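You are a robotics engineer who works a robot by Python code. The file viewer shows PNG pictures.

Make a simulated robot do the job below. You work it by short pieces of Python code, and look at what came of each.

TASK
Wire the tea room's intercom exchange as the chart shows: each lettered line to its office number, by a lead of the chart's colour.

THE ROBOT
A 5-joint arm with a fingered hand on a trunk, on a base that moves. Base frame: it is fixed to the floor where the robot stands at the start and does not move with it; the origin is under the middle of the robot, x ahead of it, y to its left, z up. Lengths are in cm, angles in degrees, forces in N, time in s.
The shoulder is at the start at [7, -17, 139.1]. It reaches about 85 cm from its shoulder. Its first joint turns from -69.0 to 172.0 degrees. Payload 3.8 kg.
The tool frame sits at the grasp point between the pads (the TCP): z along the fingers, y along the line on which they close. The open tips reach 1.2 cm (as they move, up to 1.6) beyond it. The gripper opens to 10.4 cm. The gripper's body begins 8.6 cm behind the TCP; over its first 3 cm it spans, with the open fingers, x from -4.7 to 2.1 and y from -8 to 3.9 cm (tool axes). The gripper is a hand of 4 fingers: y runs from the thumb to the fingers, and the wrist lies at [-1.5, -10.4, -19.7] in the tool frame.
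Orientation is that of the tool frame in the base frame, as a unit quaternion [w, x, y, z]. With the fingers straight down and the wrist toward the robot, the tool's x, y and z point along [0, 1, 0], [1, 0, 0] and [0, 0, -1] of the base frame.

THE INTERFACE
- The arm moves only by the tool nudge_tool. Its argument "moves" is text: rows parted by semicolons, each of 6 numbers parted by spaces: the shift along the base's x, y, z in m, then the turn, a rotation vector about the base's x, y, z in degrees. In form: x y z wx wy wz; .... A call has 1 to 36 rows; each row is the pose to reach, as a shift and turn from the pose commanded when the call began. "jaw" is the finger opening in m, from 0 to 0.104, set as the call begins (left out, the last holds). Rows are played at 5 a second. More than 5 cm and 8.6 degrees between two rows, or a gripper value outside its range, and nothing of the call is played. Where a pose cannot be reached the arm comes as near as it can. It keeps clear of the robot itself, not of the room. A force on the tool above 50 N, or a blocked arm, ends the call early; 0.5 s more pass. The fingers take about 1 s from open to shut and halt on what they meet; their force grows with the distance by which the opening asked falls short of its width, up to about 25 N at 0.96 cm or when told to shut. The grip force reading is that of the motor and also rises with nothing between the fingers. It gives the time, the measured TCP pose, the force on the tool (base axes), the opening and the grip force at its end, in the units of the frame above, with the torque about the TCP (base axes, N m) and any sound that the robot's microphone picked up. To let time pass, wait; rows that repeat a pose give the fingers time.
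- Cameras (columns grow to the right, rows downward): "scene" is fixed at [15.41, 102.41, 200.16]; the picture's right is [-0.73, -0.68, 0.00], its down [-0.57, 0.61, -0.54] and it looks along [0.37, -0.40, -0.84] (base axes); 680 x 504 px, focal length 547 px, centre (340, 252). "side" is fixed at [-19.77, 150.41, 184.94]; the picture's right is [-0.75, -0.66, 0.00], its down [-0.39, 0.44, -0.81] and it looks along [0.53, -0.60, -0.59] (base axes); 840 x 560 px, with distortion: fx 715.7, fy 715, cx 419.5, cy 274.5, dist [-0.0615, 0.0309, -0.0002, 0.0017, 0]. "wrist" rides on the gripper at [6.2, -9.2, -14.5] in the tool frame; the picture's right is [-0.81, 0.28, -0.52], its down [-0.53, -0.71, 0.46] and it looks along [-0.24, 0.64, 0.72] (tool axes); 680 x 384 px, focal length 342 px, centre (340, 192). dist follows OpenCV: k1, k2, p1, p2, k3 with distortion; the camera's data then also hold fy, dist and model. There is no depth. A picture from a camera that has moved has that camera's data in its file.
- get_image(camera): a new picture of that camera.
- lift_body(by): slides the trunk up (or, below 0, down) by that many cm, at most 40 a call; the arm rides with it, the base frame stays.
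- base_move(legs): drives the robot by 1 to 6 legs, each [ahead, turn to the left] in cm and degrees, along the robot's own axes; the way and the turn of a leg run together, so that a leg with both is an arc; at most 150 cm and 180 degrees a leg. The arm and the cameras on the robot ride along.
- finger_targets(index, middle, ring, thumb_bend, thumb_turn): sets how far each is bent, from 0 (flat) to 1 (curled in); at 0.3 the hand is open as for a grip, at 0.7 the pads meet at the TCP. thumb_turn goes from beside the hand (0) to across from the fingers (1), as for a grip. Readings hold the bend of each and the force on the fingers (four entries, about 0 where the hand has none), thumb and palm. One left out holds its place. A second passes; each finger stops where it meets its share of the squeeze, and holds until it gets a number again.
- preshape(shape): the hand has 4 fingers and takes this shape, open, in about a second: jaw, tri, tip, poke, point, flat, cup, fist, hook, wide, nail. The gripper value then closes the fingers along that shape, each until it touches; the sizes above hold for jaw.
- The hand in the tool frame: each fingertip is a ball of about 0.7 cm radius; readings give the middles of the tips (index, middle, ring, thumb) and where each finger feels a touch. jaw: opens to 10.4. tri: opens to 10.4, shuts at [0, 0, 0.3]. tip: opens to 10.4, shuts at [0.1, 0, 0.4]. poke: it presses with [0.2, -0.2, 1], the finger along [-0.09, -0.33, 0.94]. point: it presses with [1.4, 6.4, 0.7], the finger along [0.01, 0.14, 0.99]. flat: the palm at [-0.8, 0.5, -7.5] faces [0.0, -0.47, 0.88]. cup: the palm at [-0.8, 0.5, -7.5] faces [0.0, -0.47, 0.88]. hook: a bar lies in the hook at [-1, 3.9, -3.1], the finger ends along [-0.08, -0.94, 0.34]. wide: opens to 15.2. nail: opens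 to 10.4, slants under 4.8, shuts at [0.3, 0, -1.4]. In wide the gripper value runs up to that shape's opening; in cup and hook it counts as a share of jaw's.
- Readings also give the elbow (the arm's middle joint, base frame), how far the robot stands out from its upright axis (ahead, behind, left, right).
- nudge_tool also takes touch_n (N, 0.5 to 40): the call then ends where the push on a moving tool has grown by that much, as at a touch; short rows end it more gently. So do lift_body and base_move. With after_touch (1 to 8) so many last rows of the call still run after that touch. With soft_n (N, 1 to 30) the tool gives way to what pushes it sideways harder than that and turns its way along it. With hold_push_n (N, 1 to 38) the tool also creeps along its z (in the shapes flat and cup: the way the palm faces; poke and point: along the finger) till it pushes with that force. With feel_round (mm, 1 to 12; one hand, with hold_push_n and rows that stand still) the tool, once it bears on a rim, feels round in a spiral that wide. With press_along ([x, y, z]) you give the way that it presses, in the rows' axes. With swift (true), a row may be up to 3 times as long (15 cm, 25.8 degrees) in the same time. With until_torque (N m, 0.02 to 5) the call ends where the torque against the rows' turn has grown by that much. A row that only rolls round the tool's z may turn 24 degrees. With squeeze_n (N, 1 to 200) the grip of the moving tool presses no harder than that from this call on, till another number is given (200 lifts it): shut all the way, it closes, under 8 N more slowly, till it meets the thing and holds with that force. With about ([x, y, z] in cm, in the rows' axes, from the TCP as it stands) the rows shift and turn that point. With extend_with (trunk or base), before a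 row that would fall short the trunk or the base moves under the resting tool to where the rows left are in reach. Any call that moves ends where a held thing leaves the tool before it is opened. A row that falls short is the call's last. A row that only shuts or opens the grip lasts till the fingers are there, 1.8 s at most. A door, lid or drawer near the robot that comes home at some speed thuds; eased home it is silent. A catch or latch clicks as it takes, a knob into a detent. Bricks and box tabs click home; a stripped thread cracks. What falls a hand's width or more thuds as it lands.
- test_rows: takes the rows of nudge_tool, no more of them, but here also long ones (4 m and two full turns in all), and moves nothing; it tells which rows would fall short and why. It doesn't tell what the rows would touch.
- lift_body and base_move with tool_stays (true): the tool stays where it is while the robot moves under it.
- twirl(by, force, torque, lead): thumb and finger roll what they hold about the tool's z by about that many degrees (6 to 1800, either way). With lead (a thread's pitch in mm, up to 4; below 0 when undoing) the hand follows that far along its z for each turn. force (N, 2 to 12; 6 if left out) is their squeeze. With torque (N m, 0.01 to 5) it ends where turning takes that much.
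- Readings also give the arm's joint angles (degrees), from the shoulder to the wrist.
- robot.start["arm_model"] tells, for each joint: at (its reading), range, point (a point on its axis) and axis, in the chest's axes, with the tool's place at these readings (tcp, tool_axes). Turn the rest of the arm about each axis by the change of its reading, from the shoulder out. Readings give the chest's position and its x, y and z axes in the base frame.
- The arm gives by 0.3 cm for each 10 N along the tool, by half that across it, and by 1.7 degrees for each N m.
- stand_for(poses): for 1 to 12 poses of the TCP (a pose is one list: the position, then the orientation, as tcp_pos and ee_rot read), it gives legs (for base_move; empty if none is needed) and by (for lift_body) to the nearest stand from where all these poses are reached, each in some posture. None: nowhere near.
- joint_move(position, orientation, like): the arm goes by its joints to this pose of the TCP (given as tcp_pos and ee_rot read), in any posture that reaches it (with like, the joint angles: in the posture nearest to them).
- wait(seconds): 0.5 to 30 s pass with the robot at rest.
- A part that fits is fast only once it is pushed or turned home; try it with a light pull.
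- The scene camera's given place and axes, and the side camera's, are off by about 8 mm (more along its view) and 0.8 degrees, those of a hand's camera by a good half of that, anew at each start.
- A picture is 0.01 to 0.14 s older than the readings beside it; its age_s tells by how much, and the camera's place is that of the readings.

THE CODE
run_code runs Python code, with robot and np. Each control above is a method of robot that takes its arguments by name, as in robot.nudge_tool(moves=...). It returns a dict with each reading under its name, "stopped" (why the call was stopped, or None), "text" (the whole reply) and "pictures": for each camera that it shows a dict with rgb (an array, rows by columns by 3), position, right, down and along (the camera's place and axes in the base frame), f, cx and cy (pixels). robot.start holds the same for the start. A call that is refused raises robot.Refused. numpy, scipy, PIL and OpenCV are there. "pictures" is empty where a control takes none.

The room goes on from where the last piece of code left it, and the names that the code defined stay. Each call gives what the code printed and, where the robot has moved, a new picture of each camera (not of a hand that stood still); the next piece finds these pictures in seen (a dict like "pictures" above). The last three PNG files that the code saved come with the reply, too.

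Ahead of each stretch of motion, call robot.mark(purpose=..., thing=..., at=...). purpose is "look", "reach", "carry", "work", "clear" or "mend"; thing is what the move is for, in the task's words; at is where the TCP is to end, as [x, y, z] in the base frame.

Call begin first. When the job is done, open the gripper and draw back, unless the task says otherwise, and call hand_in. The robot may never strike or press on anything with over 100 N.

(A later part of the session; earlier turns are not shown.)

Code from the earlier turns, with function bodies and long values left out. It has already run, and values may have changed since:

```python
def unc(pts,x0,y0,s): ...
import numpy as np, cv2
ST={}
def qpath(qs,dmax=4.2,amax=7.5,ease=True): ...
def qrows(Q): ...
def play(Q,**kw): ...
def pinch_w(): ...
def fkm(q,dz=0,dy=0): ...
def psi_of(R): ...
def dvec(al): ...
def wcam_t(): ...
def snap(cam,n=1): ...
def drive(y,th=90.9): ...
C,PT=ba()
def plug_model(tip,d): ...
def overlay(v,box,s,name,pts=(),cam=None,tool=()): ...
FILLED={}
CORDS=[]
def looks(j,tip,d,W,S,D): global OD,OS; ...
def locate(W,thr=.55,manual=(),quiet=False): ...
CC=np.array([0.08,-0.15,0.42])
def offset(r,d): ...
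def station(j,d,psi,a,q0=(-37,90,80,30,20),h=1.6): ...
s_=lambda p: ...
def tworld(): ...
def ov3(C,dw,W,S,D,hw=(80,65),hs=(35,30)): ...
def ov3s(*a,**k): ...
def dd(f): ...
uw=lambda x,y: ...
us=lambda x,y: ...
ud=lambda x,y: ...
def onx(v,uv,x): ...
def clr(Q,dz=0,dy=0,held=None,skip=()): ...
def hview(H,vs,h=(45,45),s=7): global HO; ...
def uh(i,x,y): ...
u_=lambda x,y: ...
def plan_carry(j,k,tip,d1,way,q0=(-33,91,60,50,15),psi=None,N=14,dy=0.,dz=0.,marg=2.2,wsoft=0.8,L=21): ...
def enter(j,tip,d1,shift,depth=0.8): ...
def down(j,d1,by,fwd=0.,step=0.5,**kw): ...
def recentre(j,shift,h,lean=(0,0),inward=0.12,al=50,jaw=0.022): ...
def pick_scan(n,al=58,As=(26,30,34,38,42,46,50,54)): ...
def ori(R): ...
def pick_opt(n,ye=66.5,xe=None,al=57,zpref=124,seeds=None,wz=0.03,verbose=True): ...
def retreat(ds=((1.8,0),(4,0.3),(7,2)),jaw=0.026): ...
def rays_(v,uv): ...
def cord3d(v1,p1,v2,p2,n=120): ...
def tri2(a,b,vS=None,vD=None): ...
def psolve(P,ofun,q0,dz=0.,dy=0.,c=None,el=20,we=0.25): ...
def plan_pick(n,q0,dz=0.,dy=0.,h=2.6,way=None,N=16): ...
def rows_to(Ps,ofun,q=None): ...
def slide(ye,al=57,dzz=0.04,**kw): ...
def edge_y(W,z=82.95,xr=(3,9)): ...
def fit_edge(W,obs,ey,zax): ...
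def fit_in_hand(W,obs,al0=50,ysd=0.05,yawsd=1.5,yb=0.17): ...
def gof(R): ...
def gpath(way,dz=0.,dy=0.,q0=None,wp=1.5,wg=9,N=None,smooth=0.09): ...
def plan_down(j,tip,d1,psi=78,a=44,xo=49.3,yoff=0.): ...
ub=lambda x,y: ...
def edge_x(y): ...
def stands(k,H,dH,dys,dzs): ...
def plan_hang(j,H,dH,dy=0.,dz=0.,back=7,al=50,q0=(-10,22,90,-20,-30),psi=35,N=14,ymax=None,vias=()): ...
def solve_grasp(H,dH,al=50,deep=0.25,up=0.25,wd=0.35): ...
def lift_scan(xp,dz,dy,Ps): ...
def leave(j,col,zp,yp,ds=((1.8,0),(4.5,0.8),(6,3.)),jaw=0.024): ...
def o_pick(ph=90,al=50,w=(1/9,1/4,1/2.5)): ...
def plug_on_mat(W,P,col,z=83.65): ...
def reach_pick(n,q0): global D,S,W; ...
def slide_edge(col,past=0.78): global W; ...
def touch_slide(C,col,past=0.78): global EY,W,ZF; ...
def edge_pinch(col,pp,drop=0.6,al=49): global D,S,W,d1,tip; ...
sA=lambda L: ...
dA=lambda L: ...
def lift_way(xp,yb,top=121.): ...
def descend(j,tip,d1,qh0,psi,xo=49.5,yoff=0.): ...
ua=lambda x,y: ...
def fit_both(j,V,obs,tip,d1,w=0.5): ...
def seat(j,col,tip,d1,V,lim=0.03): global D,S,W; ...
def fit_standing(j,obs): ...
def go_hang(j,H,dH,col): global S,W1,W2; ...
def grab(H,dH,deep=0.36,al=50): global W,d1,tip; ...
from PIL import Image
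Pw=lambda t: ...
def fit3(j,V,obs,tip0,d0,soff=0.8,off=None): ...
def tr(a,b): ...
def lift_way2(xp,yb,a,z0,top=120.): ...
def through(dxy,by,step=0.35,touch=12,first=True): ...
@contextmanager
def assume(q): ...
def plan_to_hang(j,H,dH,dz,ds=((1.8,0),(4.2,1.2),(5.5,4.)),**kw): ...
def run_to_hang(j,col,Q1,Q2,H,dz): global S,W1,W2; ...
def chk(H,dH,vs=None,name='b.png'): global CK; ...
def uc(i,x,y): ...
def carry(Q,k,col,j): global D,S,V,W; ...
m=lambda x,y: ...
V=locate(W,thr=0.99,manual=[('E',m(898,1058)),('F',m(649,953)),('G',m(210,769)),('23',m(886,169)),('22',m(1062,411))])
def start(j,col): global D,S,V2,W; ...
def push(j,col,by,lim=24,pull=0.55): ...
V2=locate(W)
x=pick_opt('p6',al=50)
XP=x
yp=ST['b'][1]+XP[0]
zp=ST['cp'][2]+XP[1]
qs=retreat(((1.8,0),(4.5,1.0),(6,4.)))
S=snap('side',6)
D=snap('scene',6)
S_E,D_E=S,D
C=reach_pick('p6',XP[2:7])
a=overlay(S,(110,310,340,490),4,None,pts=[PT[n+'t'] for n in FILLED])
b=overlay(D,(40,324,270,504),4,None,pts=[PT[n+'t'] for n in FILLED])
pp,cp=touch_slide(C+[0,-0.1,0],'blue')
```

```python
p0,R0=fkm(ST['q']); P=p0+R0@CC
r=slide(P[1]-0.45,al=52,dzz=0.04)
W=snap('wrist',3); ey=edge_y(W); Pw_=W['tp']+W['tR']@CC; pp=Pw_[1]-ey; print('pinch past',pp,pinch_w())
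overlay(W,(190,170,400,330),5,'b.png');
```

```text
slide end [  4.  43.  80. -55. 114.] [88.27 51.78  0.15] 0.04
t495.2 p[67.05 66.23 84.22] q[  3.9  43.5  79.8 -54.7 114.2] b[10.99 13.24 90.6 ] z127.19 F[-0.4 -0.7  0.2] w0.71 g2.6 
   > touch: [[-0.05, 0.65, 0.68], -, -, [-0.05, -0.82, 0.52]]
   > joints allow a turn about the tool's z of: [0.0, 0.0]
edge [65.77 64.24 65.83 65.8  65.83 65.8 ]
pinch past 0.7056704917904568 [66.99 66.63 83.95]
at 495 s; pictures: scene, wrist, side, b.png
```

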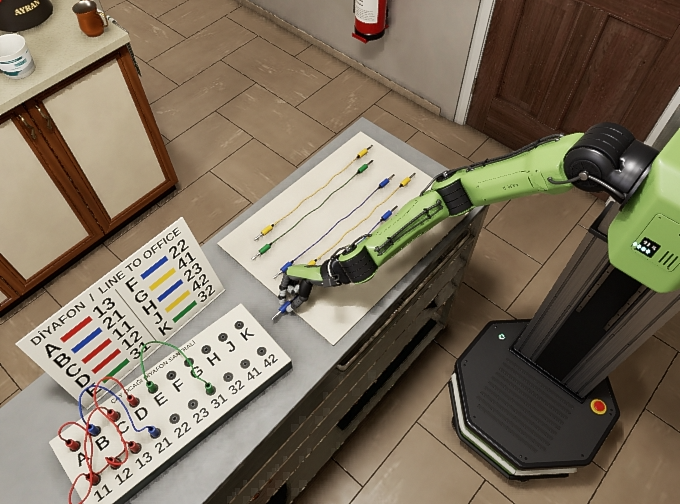

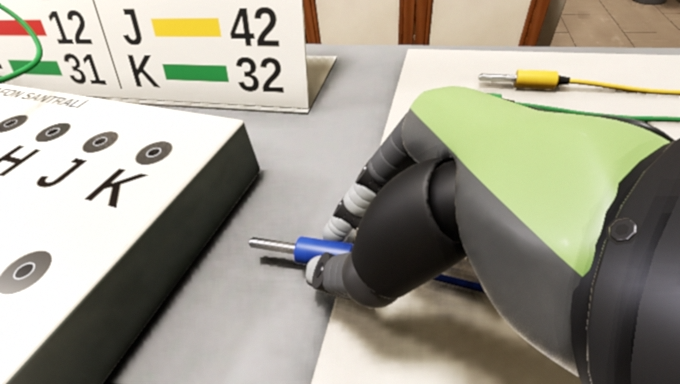

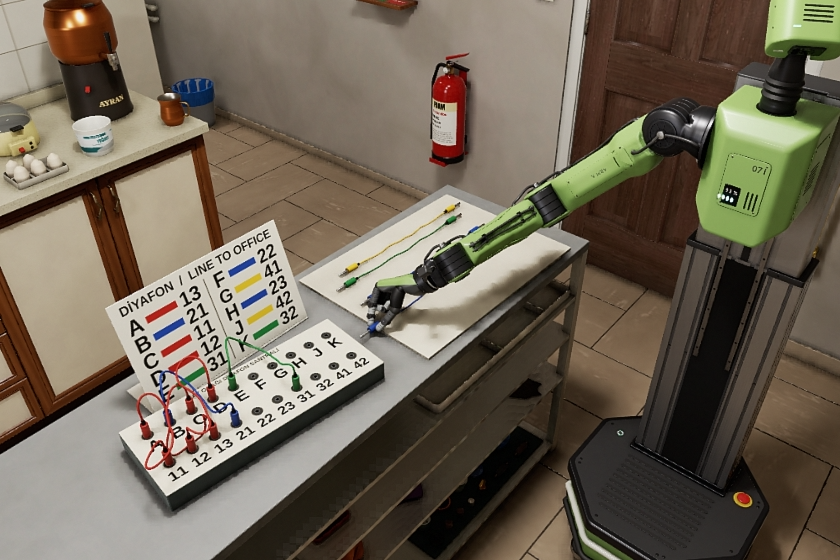

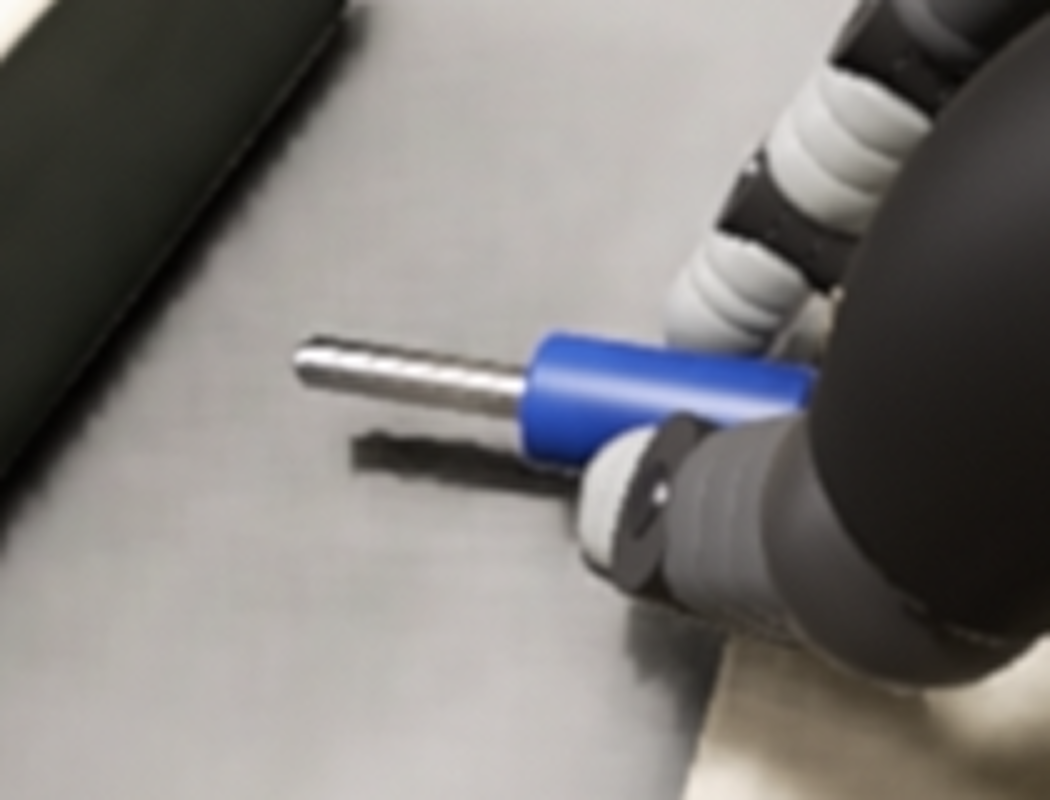

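```python
o=edge_pinch('blue',pp,drop=0.48); print(o,ST['tips'][[0,3]])
```

```text
[  2.  44.  79. -49. 116.] [90.64 49.06 -0.14] 0.03
t497.1 p[67.23 66.23 83.69] q[  2.   44.   79.  -49.1 116.2] b[10.99 13.24 90.6 ] z127.19 F[ 0.2 -0.1  1.2] w1.92 g0.1 
   > joints allow a turn about the tool's z of: [0.0, 0.0]
t498.6 p[67.23 66.24 83.69] q[  2.   44.   79.  -49.1 116.2] b[10.99 13.24 90.6 ] z127.19 F[ 0.1  0.  -0.4] w0.76 g5.4 
   > mean force: [0.08, 0.15, 0.14]
   > touch: [[0.06, 0.75, 0.37], -, -, [-0.07, -0.78, 0.3]]
   > joints allow a turn about the tool's z of: [0.0, 0.0]
offset -0.12 [67.16 66.54 83.38] [90.55 49.1  -0.31]
-0.12302303478755945 [[ 0.06  1.2   0.5 ]
 [-0.01 -1.34  0.37]]
at 499 s; pictures: scene, wrist, side, a.png
```

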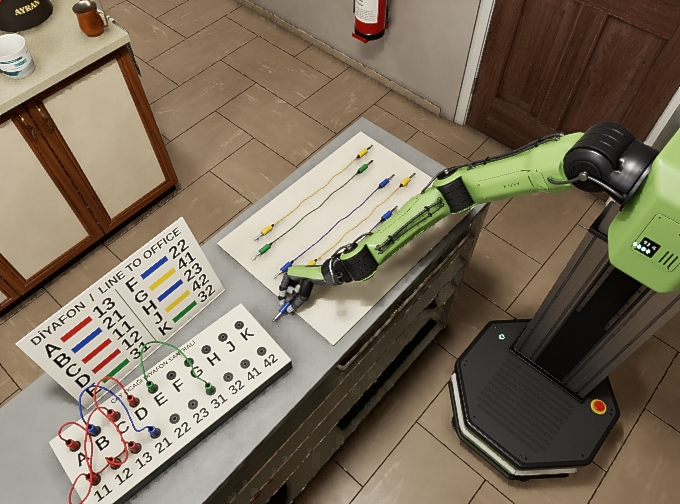

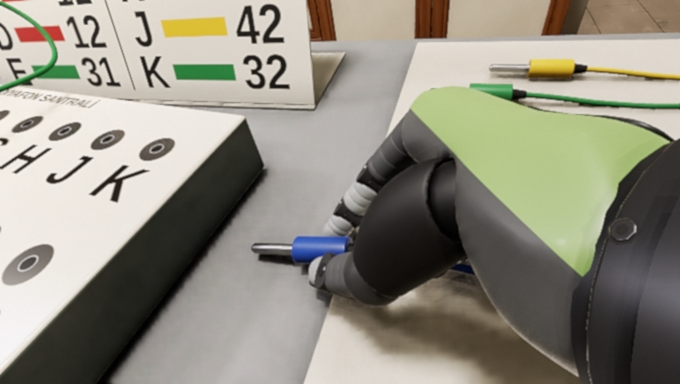

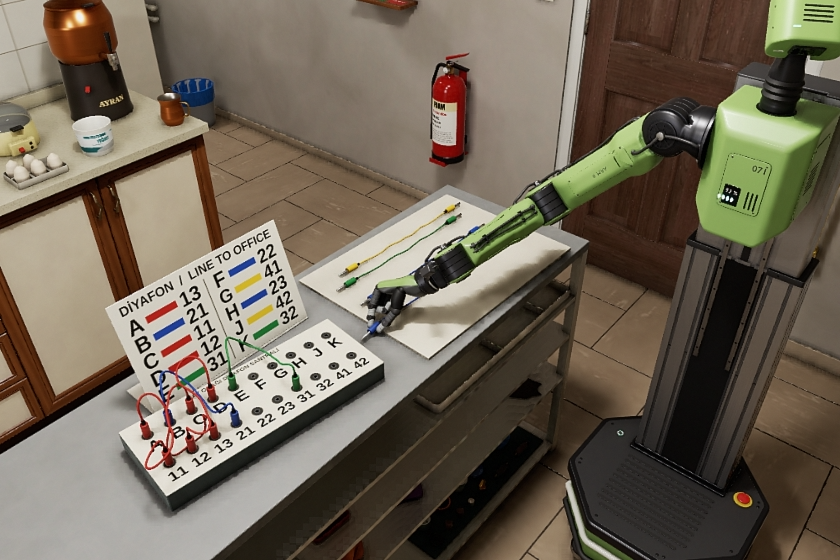

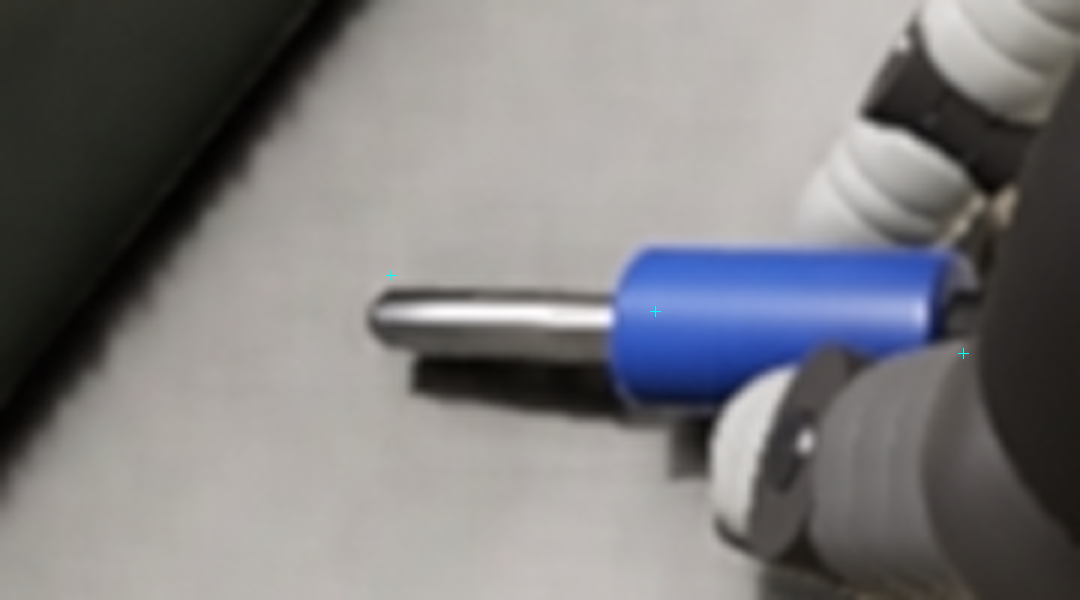

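```python
tip,d1=fit_in_hand(W,[(0.3,uw(397,319),0.5),(None,uw(580,324),0.4),(2.85,uw(640,326),0.8),(5.85,uw(948,330),2.0)],al0=42)
p1=unc([(740,255),(728,225),(705,215),(685,212),(650,185),(600,155),(540,130),(490,112),(472,112),(464,140),(468,200),(481,250)],110,310,4)
p2=unc([(x-920,y) for x,y in [(1592,240),(1570,222),(1545,207),(1530,180),(1515,145),(1485,110),(1440,82),(1385,71),(1345,78),(1327,110),(1330,170),(1352,228)]],40,324,4)
out=cord3d(S_E,p1,D_E,p2)
cg=out[0] if isinstance(out,tuple) else out
print(np.round(cg[::max(1,len(cg)//20)],1), np.linalg.norm(np.diff(cg,axis=0),axis=1).sum())
```

```text
alpha 42.5 yaw -3.8 along 0.57 offset 0.01 y -0.02 ct [0.02 0.1  0.43] res [ 0.9 -0.5  0.1 -1.   0.1 -0.6  0.6 -0.4 -2.5]
len 31.4
[[ 63.   92.1  91.1]
 [ 63.2  92.3  92.2]
 [ 64.1  92.6  92.7]
 [ 65.7  92.7  92.2]
 [ 67.5  92.3  91.2]
 [ 69.3  91.8  90.4]
 [ 70.8  91.4  90. ]
 [ 72.4  91.3  89.8]
 [ 73.9  91.3  89.7]
 [ 75.2  91.6  89.7]
 [ 76.4  92.   89.9]
 [ 77.3  92.5  90.4]
 [ 77.9  93.2  91.1]
 [ 78.3  94.1  91.9]
 [ 78.4  95.2  92.9]
 [ 77.8  96.4  93.9]
 [ 76.3  97.5  95.1]
 [ 75.2  98.3  95.3]
 [ 74.7  98.9  94.3]
 [ 74.4  99.2  93.3]
 [ 74.   99.5  92.4]
 [ 73.5  99.8  91.5]
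 [ 72.8 100.1  90.9]] 31.382232771993717
at 499 s; pictures: none, as the robot has not moved
```

```python
CORDS.append(cg)
for a in (44,46,48):
  for ps in (62,70,78):
    qh0,zh,dy_,c=station('22',dvec(50),ps,a)
    print(a,ps,np.round(qh0),round(zh,1),round(c,2),clr([qh0],zh-ST['cp'][2],dy_))
```

```text
44 62 [-36.  74.  83.  21.   3.] 129.8 0.0 {'panel': (2.1, 0, 2), '31': (1.4, 0, 6), 'soft': (0.1, 0, 6)}
44 70 [-37.  79.  79.  31.   2.] 127.9 0.0 {'panel': (2.1, 0, 2), 'soft': (0.1, 0, 6)}
44 78 [-39.  83.  75.  42.   2.] 125.6 0.0 {'panel': (2.1, 0, 2), 'soft': (0.5, 0, 6)}
46 62 [-35.  78.  84.  19.   6.] 127.4 0.0 {'panel': (2.1, 0, 2), '31': (1.4, 0, 6), 'soft': (0.1, 0, 6)}
46 70 [-36.  82.  80.  30.   6.] 125.7 0.0 {'panel': (2.1, 0, 2), 'soft': (0.1, 0, 6)}
46 78 [-37.  86.  76.  41.   5.] 123.4 0.0 {'panel': (2.1, 0, 2), 'soft': (0.5, 0, 6)}
48 62 [-34.  82.  85.  18.  10.] 124.8 0.0 {'panel': (2.1, 0, 2), '31': (1.4, 0, 6), 'soft': (0.1, 0, 6)}
48 70 [-35.  86.  81.  29.   9.] 123.1 0.0 {'panel': (2.1, 0, 2), 'soft': (0.1, 0, 6)}
48 78 [-35.  89.  76.  41.   8.] 120.8 0.0 {'panel': (2.1, 0, 2), 'soft': (0.5, 0, 6)}
at 499 s; pictures: none, as the robot has not moved
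```

```python
qh0,zh,_,c=station('22',dvec(49),84,45.2); print(qh0,zh+4.8)
xp=pinch_w()[0]; yb=ST['b'][1]
def lift_way3(xp,yb,a,z0,top=118.,xe=48.):
    ye=yb+a; f=lambda s:66.5+(ye-66.5)*s
    zs=np.linspace(z0,top,6)
    w=[((xp,f(0.05),zs[1]),(-0.55,0,0.83),(-10,55,70,-25,120)),
       ((xp-0.3,f(0.15),zs[2]+0.5),(-0.33,0.08,0.92),(-25,75,70,0,115)),
       ((xp-1,f(0.3),zs[3]+1),(0.02,0.15,0.95),(-40,100,65,35,85)),
       ((xp-3,f(0.5),zs[4]+1),(0.35,0.15,0.9),(-42,110,58,62,40)),
       (((xp-3+xe)/2+1,f(0.75),top-0.5),(0.62,0.12,0.76),(-40,113,58,80,5)),
       ((xe,ye,top-1),(0.74,0.12,0.65),(-40,120,72,85,-15))]
    return w
def showK(K,dz=0):
    for q in K:
        p,R=fkm(q,dz); print(np.round(q),np.round(p+R@CC,1),np.round(R.T@[0,0,-1.],2),'psi %.0f'%psi_of(R))
K=gpath(lift_way3(xp,yb,52,83.4,top=116.5),wg=7); showK(K)
Q=qpath(K,dmax=4,amax=8.4,ease=False); print(len(Q),clr(Q[2:],0,0,tip))
```

```text
[-38.64  88.97  72.36  49.29   4.01] 126.94969428993983
[  2.  44.  79. -49. 116.] [67.1 66.6 83.4] [-0.65  0.01  0.76] psi 91
[-13.  60.  85. -23. 120.] [67.2 65.9 90.3] [-0.69 -0.2   0.69] psi 103
[-27.  86.  82.   3. 117.] [66.8 65.5 97.5] [-0.42 -0.34  0.84] psi 117
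[-37. 108.  70.  34.  92.] [ 66.1  66.  104.2] [ 0.07 -0.23  0.97] psi 95
[-37. 118.  61.  61.  57.] [ 64.1  66.1 110.8] [ 0.37 -0.05  0.93] psi 74
[-31. 121.  66.  74.  28.] [ 57.   65.8 115.9] [0.59 0.04 0.81] psi 100
[-27. 122.  82.  68.   7.] [ 48.   65.2 115.5] [0.73 0.16 0.67] psi 115
28 {}
at 499 s; pictures: none, as the robot has not moved
```

```python
robot.mark(purpose='carry',thing='blue lead, to office 22',at=[63.9,101.2,94.0])
r=play(Q); print(offset(r,d1))
W=snap('wrist',2); overlay(W,(190,195,370,295),6,'a.png',tool=plug_model(tip,d1));
assert not r['stopped']
```

```text
t504.7 p[ 51.32  65.52 116.46] q[-28.6 121.6  76.3  71.   14. ] b[10.99 13.24 90.6 ] z127.19 F[ 0.1  0.3 -0.4] w0.75 g5.5 
   > touch: [[0.08, 0.72, 0.36], -, -, [-0.01, -0.7, 0.26]]
   > out of reach, approached as far as the arm can: row 28 (row 28: the arm can't take that pose from this posture; short by 3.6 cm and 8.0 degrees)
   > joints allow a turn about the tool's z of: [0.0, 0.0]
-0.22036246449455563
at 505 s; pictures: scene, wrist, side, a.png
```

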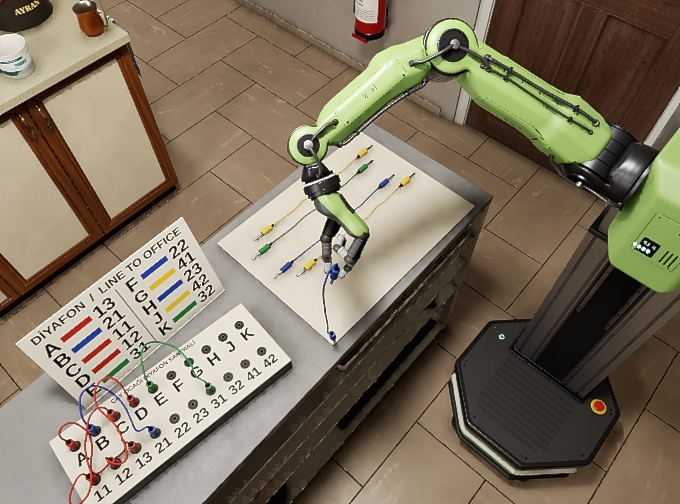

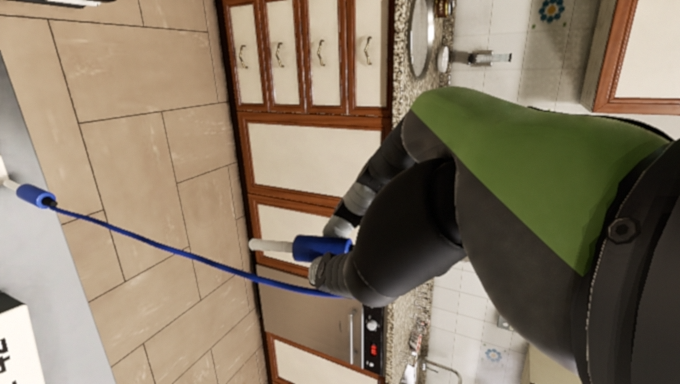

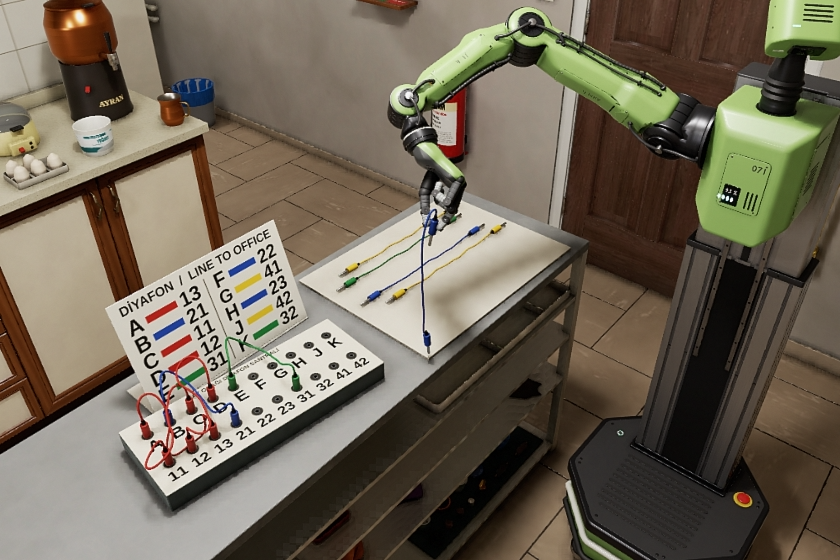

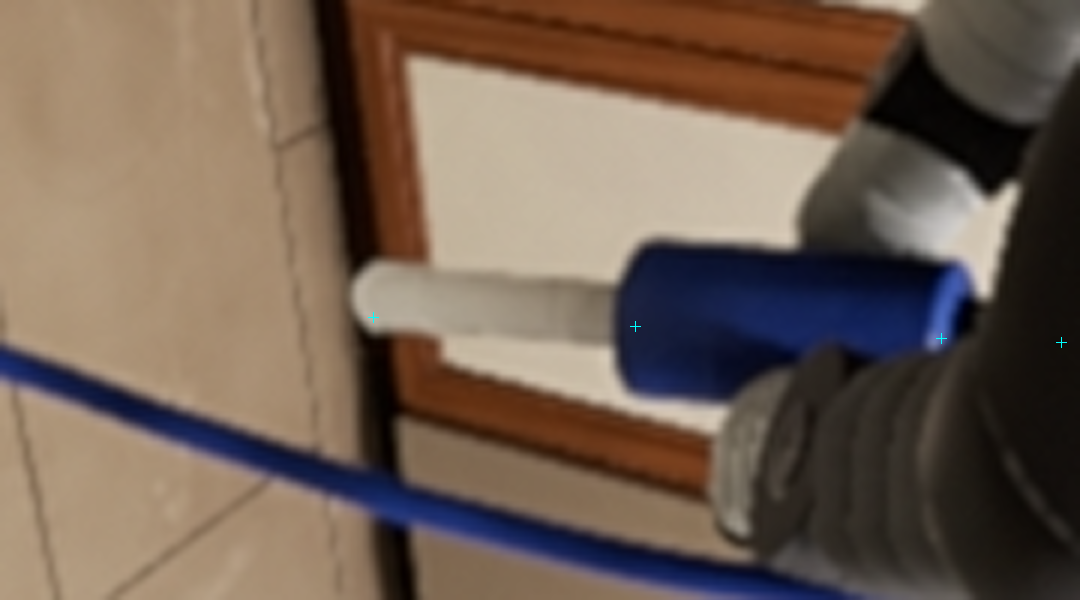

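```python
tip,d1=fit_in_hand(W,[(0.3,uw(385,297),0.5),(None,uw(590,314),0.4),(2.85,uw(645,318),0.8),(5.85,uw(955,335),2.0)],al0=46)
for tgt in ((47.3,63,115.5),(47.3,61,116),(47.3,65,115.5)):
    K=gpath([(tgt,(0.7,0.12,0.7),(-33,122,76,74,0))],wg=5); showK(K[1:])
    Q=qpath(K,dmax=2.5,amax=6); t_=robot.test_rows(moves=qrows(Q)); print(len(Q),t_['text'][:300])
```

```text
alpha 48.3 yaw -4.3 along 0.49 offset 0.04 y -0.02 ct [0.02 0.1  0.43] res [ 1.2 -0.4 -0.1 -1.6  0.  -0.2  0.9 -0.5 -2.9]
[-30. 123.  80.  78.   4.] [ 47.3  63.  115.5] [0.7  0.12 0.7 ] psi 125
3 every row is in reach
fingertips at the last pose, as now bent (base frame): [[46.4, 62.1, 115.4], [49.5, 60.0, 120.7], [49.0, 60.4, 122.3], [48.3, 63.7, 115.8]]
[-33. 125.  76.  88.  -4.] [ 47.3  61.  116. ] [0.71 0.1  0.7 ] psi 137
6 every row is in reach
fingertips at the last pose, as now bent (base frame): [[46.6, 60.0, 115.9], [50.1, 58.5, 121.1], [49.6, 58.8, 122.8], [48.1, 61.9, 116.3]]
[-27. 122.  84.  67.  12.] [ 47.3  65.  115.5] [0.7  0.12 0.7 ] psi 115
2 every row is in reach
fingertips at the last pose, as now bent (base frame): [[46.2, 64.3, 115.4], [48.9, 61.6, 120.7], [48.5, 62.1, 122.3], [48.4, 65.5, 115.8]]
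at 507 s; pictures: scene, wrist, side
```

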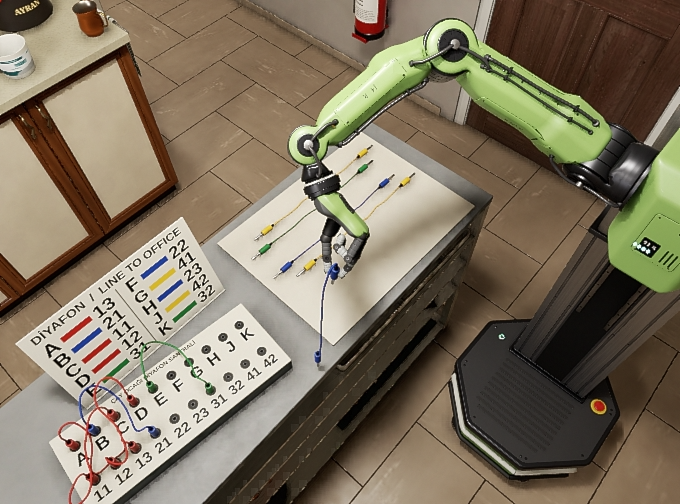

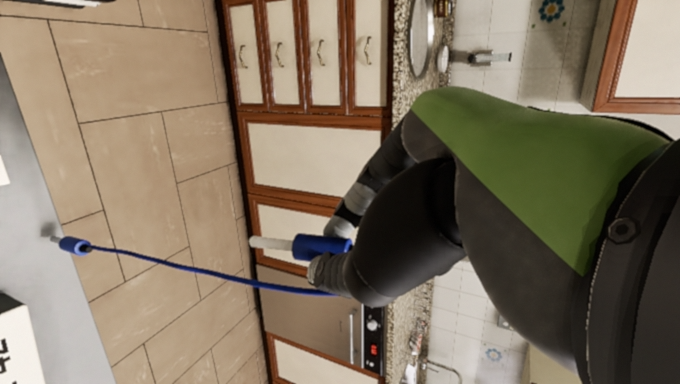

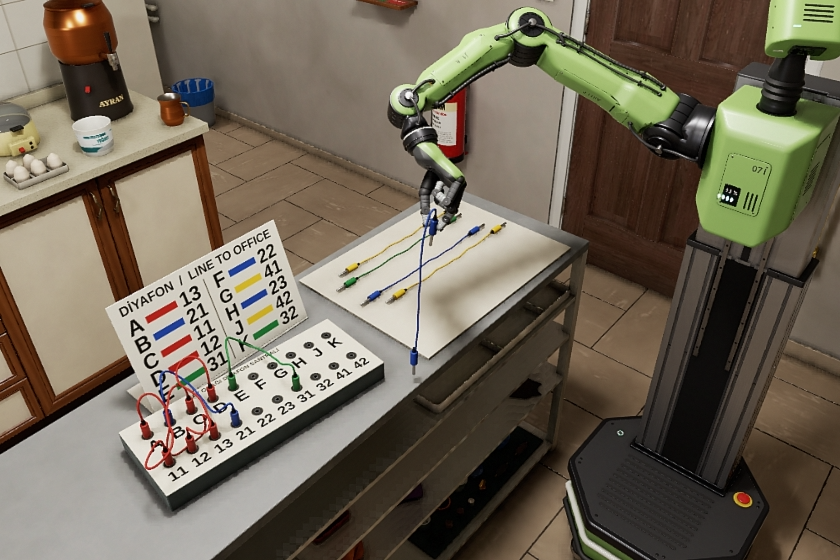

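```python
K=gpath([((47.3,63,116),(0.7,0.12,0.7),(-33,122,76,74,0))],wg=5)
r=play(qpath(K,dmax=2.0,amax=6)); assert not r['stopped']
r=drive(56.0)
tip,d1=fit_in_hand(W,[(0.3,uw(385,297),0.5),(None,uw(590,314),0.4),(2.85,uw(645,318),0.8),(5.85,uw(955,335),2.0)],al0=46)
Q=descend('22',tip,d1,qh0,84,xo=47.3)
for q in Q[::3]:
    p,R=fkm(q); print(np.round(q),np.round(p+R@CC,1),'psi %.0f'%psi_of(R))
print(robot.test_rows(moves=qrows(Q))['text'][:200])
```

```text
t511.1 p[ 47.39  62.56 116.34] q[-29.6 123.9  79.5  78.4   4.1] b[10.99 13.24 90.6 ] z127.19 F[ 0.1  1.  -0.6] w0.78 g5.4 
   > touch: [[0.1, 0.73, 0.35], -, -, [-0.01, -0.72, 0.28]]
   > joints allow a turn about the tool's z of: [0.0, 0.0]
t514.1 p[ 46.56 106.1  116.25] q[-29.5 123.7  79.6  78.3   4.3] b[10.73 56.69 90.9 ] z127.11 F[-0.4  0.4 -0.9] w0.78 g5.1 
   > touch: [[0.06, 0.7, 0.29], -, -, [-0.01, -0.78, 0.29]]
alpha 48.3 yaw -4.3 along 0.49 offset 0.04 y -0.02 ct [0.02 0.1  0.43] res [ 1.2 -0.4 -0.1 -1.6  0.  -0.2  0.9 -0.5 -2.9]
14 [-37.  87.  70.  53.   7.] psi 86 {} home {'panel': (2.2, 0, 4), 'soft': (1.1, 0, 6)}
[-32. 123.  79.  80.  -0.] [ 46.8 105.9 114.7] psi 128
[-43. 120.  78.  80. -17.] [ 47.4 103.  106.8] psi 137
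[-45. 110.  75.  72. -14.] [ 52.6 102.4 101.1] psi 121
[-44.  99.  72.  65.  -4.] [ 58.5 101.   97.2] psi 105
[-38.  88.  70.  56.   6.] [ 63.1 101.1  94.6] psi 90
every row is in reach
fingertips at the last pose, as now bent (base frame): [[62.8, 101.2, 93.9], [64.1, 97.0, 98.7], [64.4, 97.5, 100.4], [65.3, 100.8, 93.9]]
at 514 s; pictures: scene, wrist, side
```

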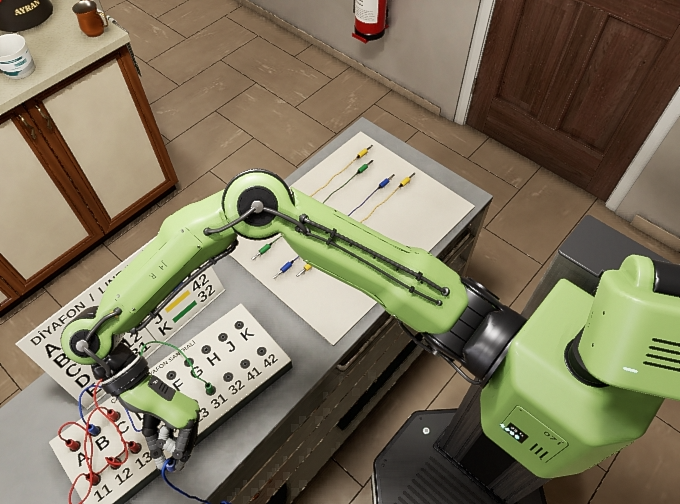

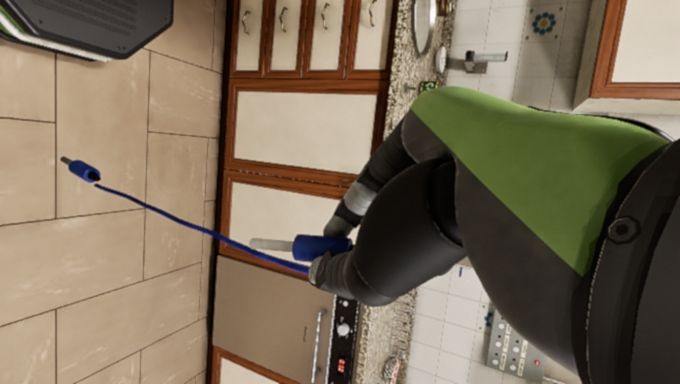

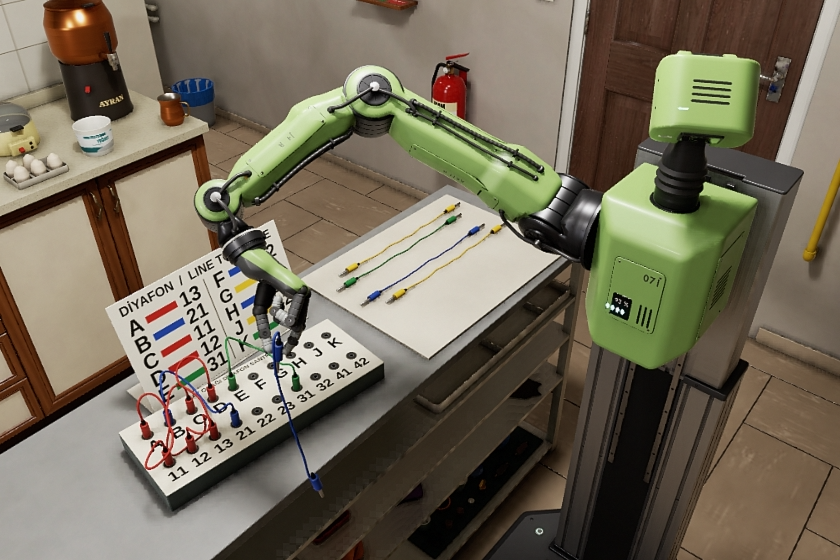

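```python
def hover(Q,j):
    global W,S,D,V
    r=play(Q); print('offset',offset(r,d1))
    W=snap('wrist',4);S=snap('side',6);D=snap('scene',4)
    V=locate(W); looks(j,tip,d1,V,S,D)
hover(Q,'22')
```

```text
t520.1 p[ 64.2  100.78  94.35] q[-37.3  86.6  69.3  53.3   6.8] b[10.73 56.69 90.9 ] z127.12 F[-0.2 -0.2 -1. ] w0.78 g5.5 
   > touch: [[0.19, 0.73, 0.43], -, -, [0.01, -0.7, 0.31]]
   > joints allow a turn about the tool's z of: [0.0, -10.0]
offset -0.23622972844221474
22 0.70 [ 0.11 -0.08]; 23 0.55 [ 0.11 -0.05]; 
shift [-0.07  0.01  0.04  0.01  0.01 -0.01] res [ 0.1  0.1 -0.  -0.1]
at 521 s; pictures: scene, wrist, side, a.png
```

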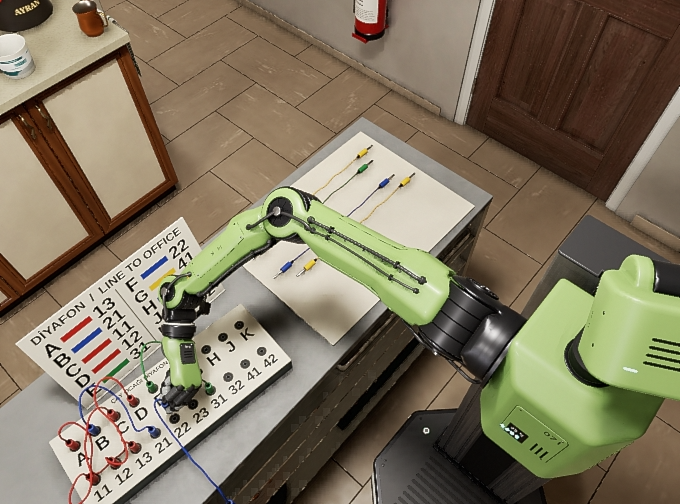

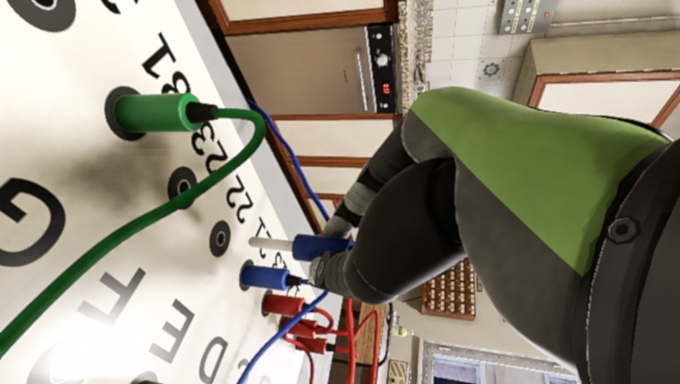

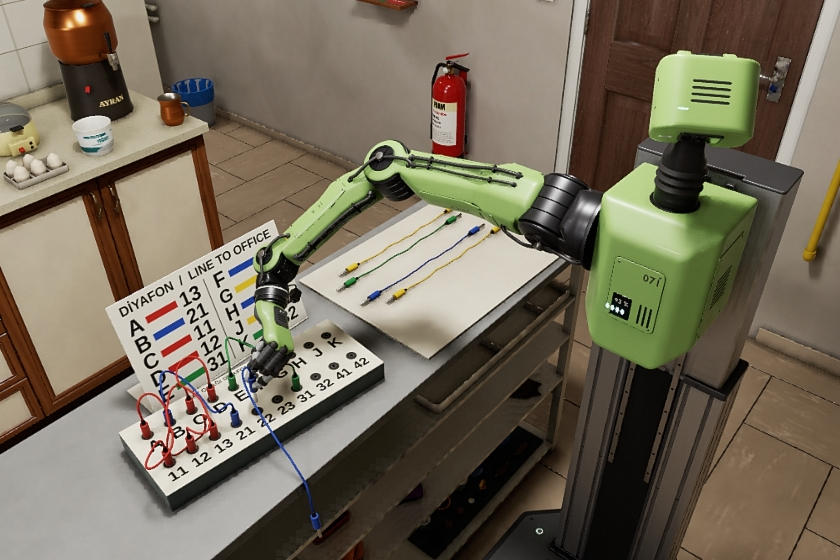

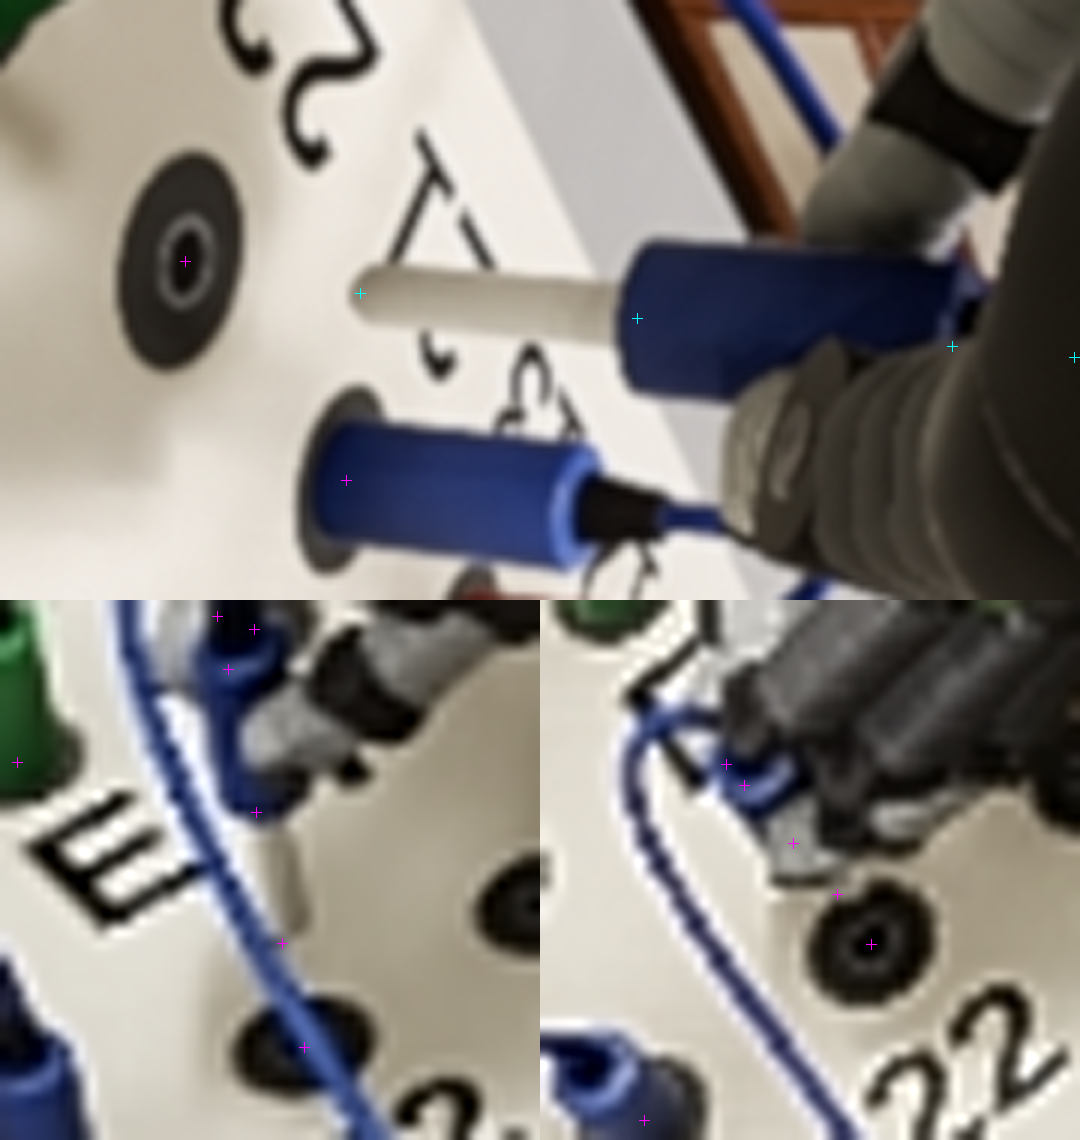

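```python
obs=[(V,0.3,uw(380,294),0.5),(V,None,uw(590,312),0.4),(V,2.85,uw(641,316),0.8),(V,5.85,uw(956,335),1.5),(S,0.3,us(293,920),0.8),(S,None,us(277,840),0.5),(S,5.85,us(238,648),0.5)]
t3,d3=fit3('22',V,obs,tip,d1)
t2,d2=fit_both('22',V,obs,tip,d1)
looks('22',t3,d3,V,S,D)
```

```text
alpha 48.6 yaw -4.7 pinch s=4.73 perp 0.22 side off [ 0.16 -0.04] res [ 0.7 -0.  -0.1 -1.1 -0.1  0.1  0.9 -0.3 -1.  -0.1  0.2  0.7  0.1  1.1 -0.8  0.2 -0. ]
world d [ 0.01 -0.   -1.  ] tip rel jack [ 0.35 -0.41  2.17]
tip [ 3.7  -0.47  3.39] d [ 0.75 -0.1   0.65] alpha 49.1 yaw -5.7 len 4.25 off [ 0.14 -0.08 -0.18] res [ 0.5  0.3 -0.6 -0.8 -0.4  0.4  0.3 -0.5 -1.1 -0.5 -0.1  1.5 -1.3  0.9  0.1  0.1 -0.1]
alpha 48.8 yaw -4.7 along 0.50 offset -0.00 y -0.03 ct [0.02 0.1  0.43] res [ 1.2 -0.3 -0.2 -1.4 -0.1 -0.6  1.  -0.6 -3.1]
[ 0.02 -0.02 -1.  ] [ 0.37 -0.42  2.17]
[ 0.   -0.01 -1.  ] [ 0.24 -0.21  2.06]
at 521 s; pictures: a.png
```

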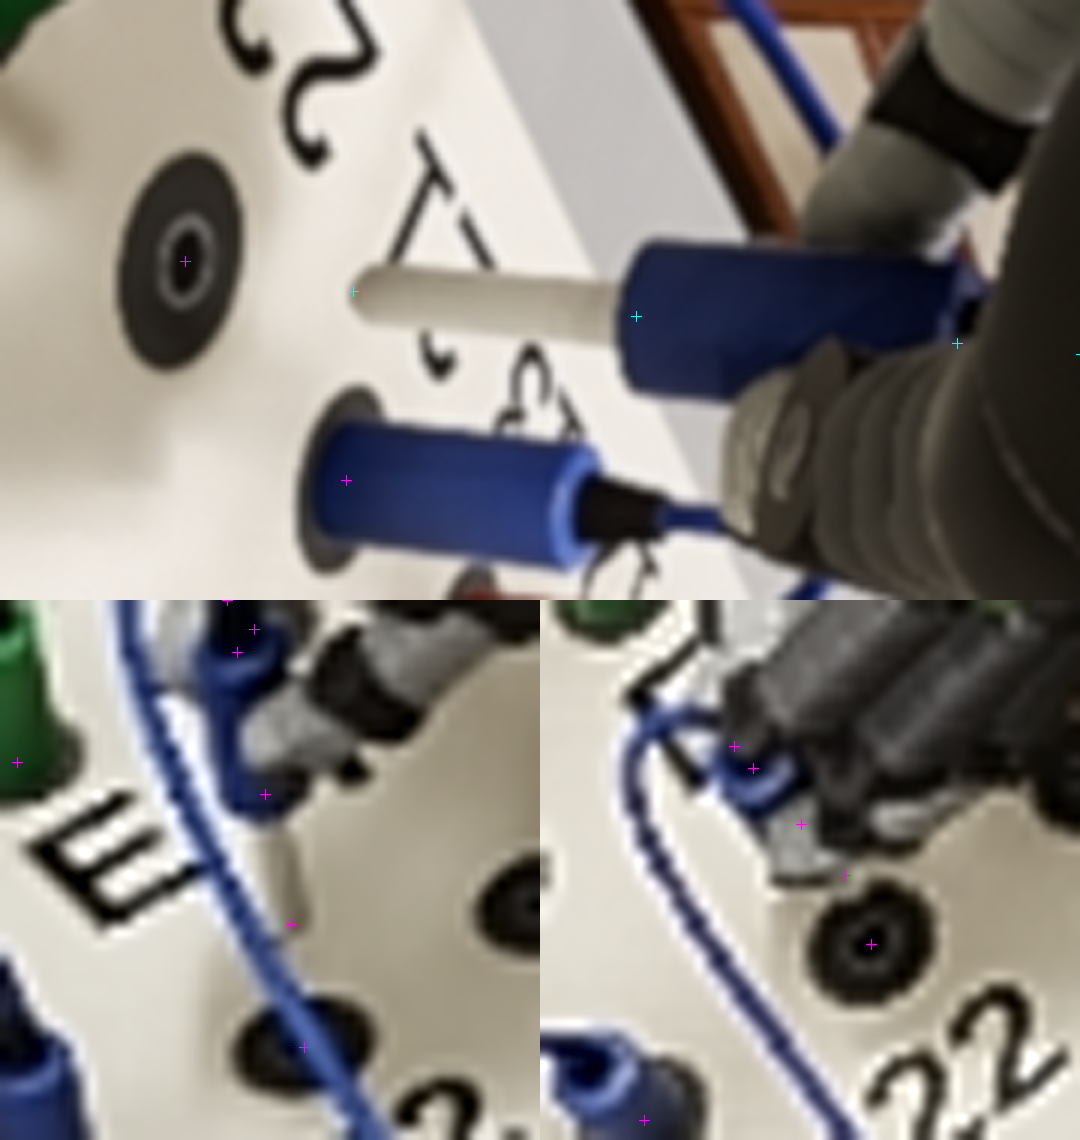

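```python
tip=(t2+t3)/2; d1=(d2+d3)/np.linalg.norm(d2+d3)
def hzv():
    ps=np.radians(psi_of(ST['R'])); return np.array([np.cos(ps),np.sin(ps),0])
def start(j,col,bias=0.08):
    global W,S,D,V2
    robot.mark(purpose='work',thing='%s plug into jack %s'%(col,j),at=[float(v) for v in PT[j]+[0,0,2.1]])
    depth,r=enter(j,tip,d1,V['shift'][:3]-bias*hzv(),depth=0.75)
    print(clr([ST['q']],-(2.85-depth)))
    W=snap('wrist',4);S=snap('side',6);D=snap('scene',4)
    V2=locate(W); looks(j,tip,d1,V2,S,D)
start('22','blue')
```

```text
enter [-35.8  81.4  74.   41.7   7.3] 0.003 psi 78
t522.4 p[ 63.75 101.18  91.26] q[-36.   81.5  74.5  41.5   7.3] b[10.73 56.69 90.9 ] z127.12 F[ 0.8 -0.7 -0.4] w0.66 g4.8 
   > touch: [[0.07, 0.67, 0.38], -, -, [-0.02, -0.83, 0.35]]
   > joints allow a turn about the tool's z of: [0.0, 0.0]
tip rel. jack [-0.21  0.02 -0.9 ] offset -0.03
{'panel': (2.1, 0, 4), 'soft': (0.5, 0, 6)}
23 0.70 [ 0.   -0.21]; 
shift [ 0.03  0.12  0.05 -0.   -0.    0.  ] res [0.1 0. ]
at 523 s; pictures: scene, wrist, side, a.png
```

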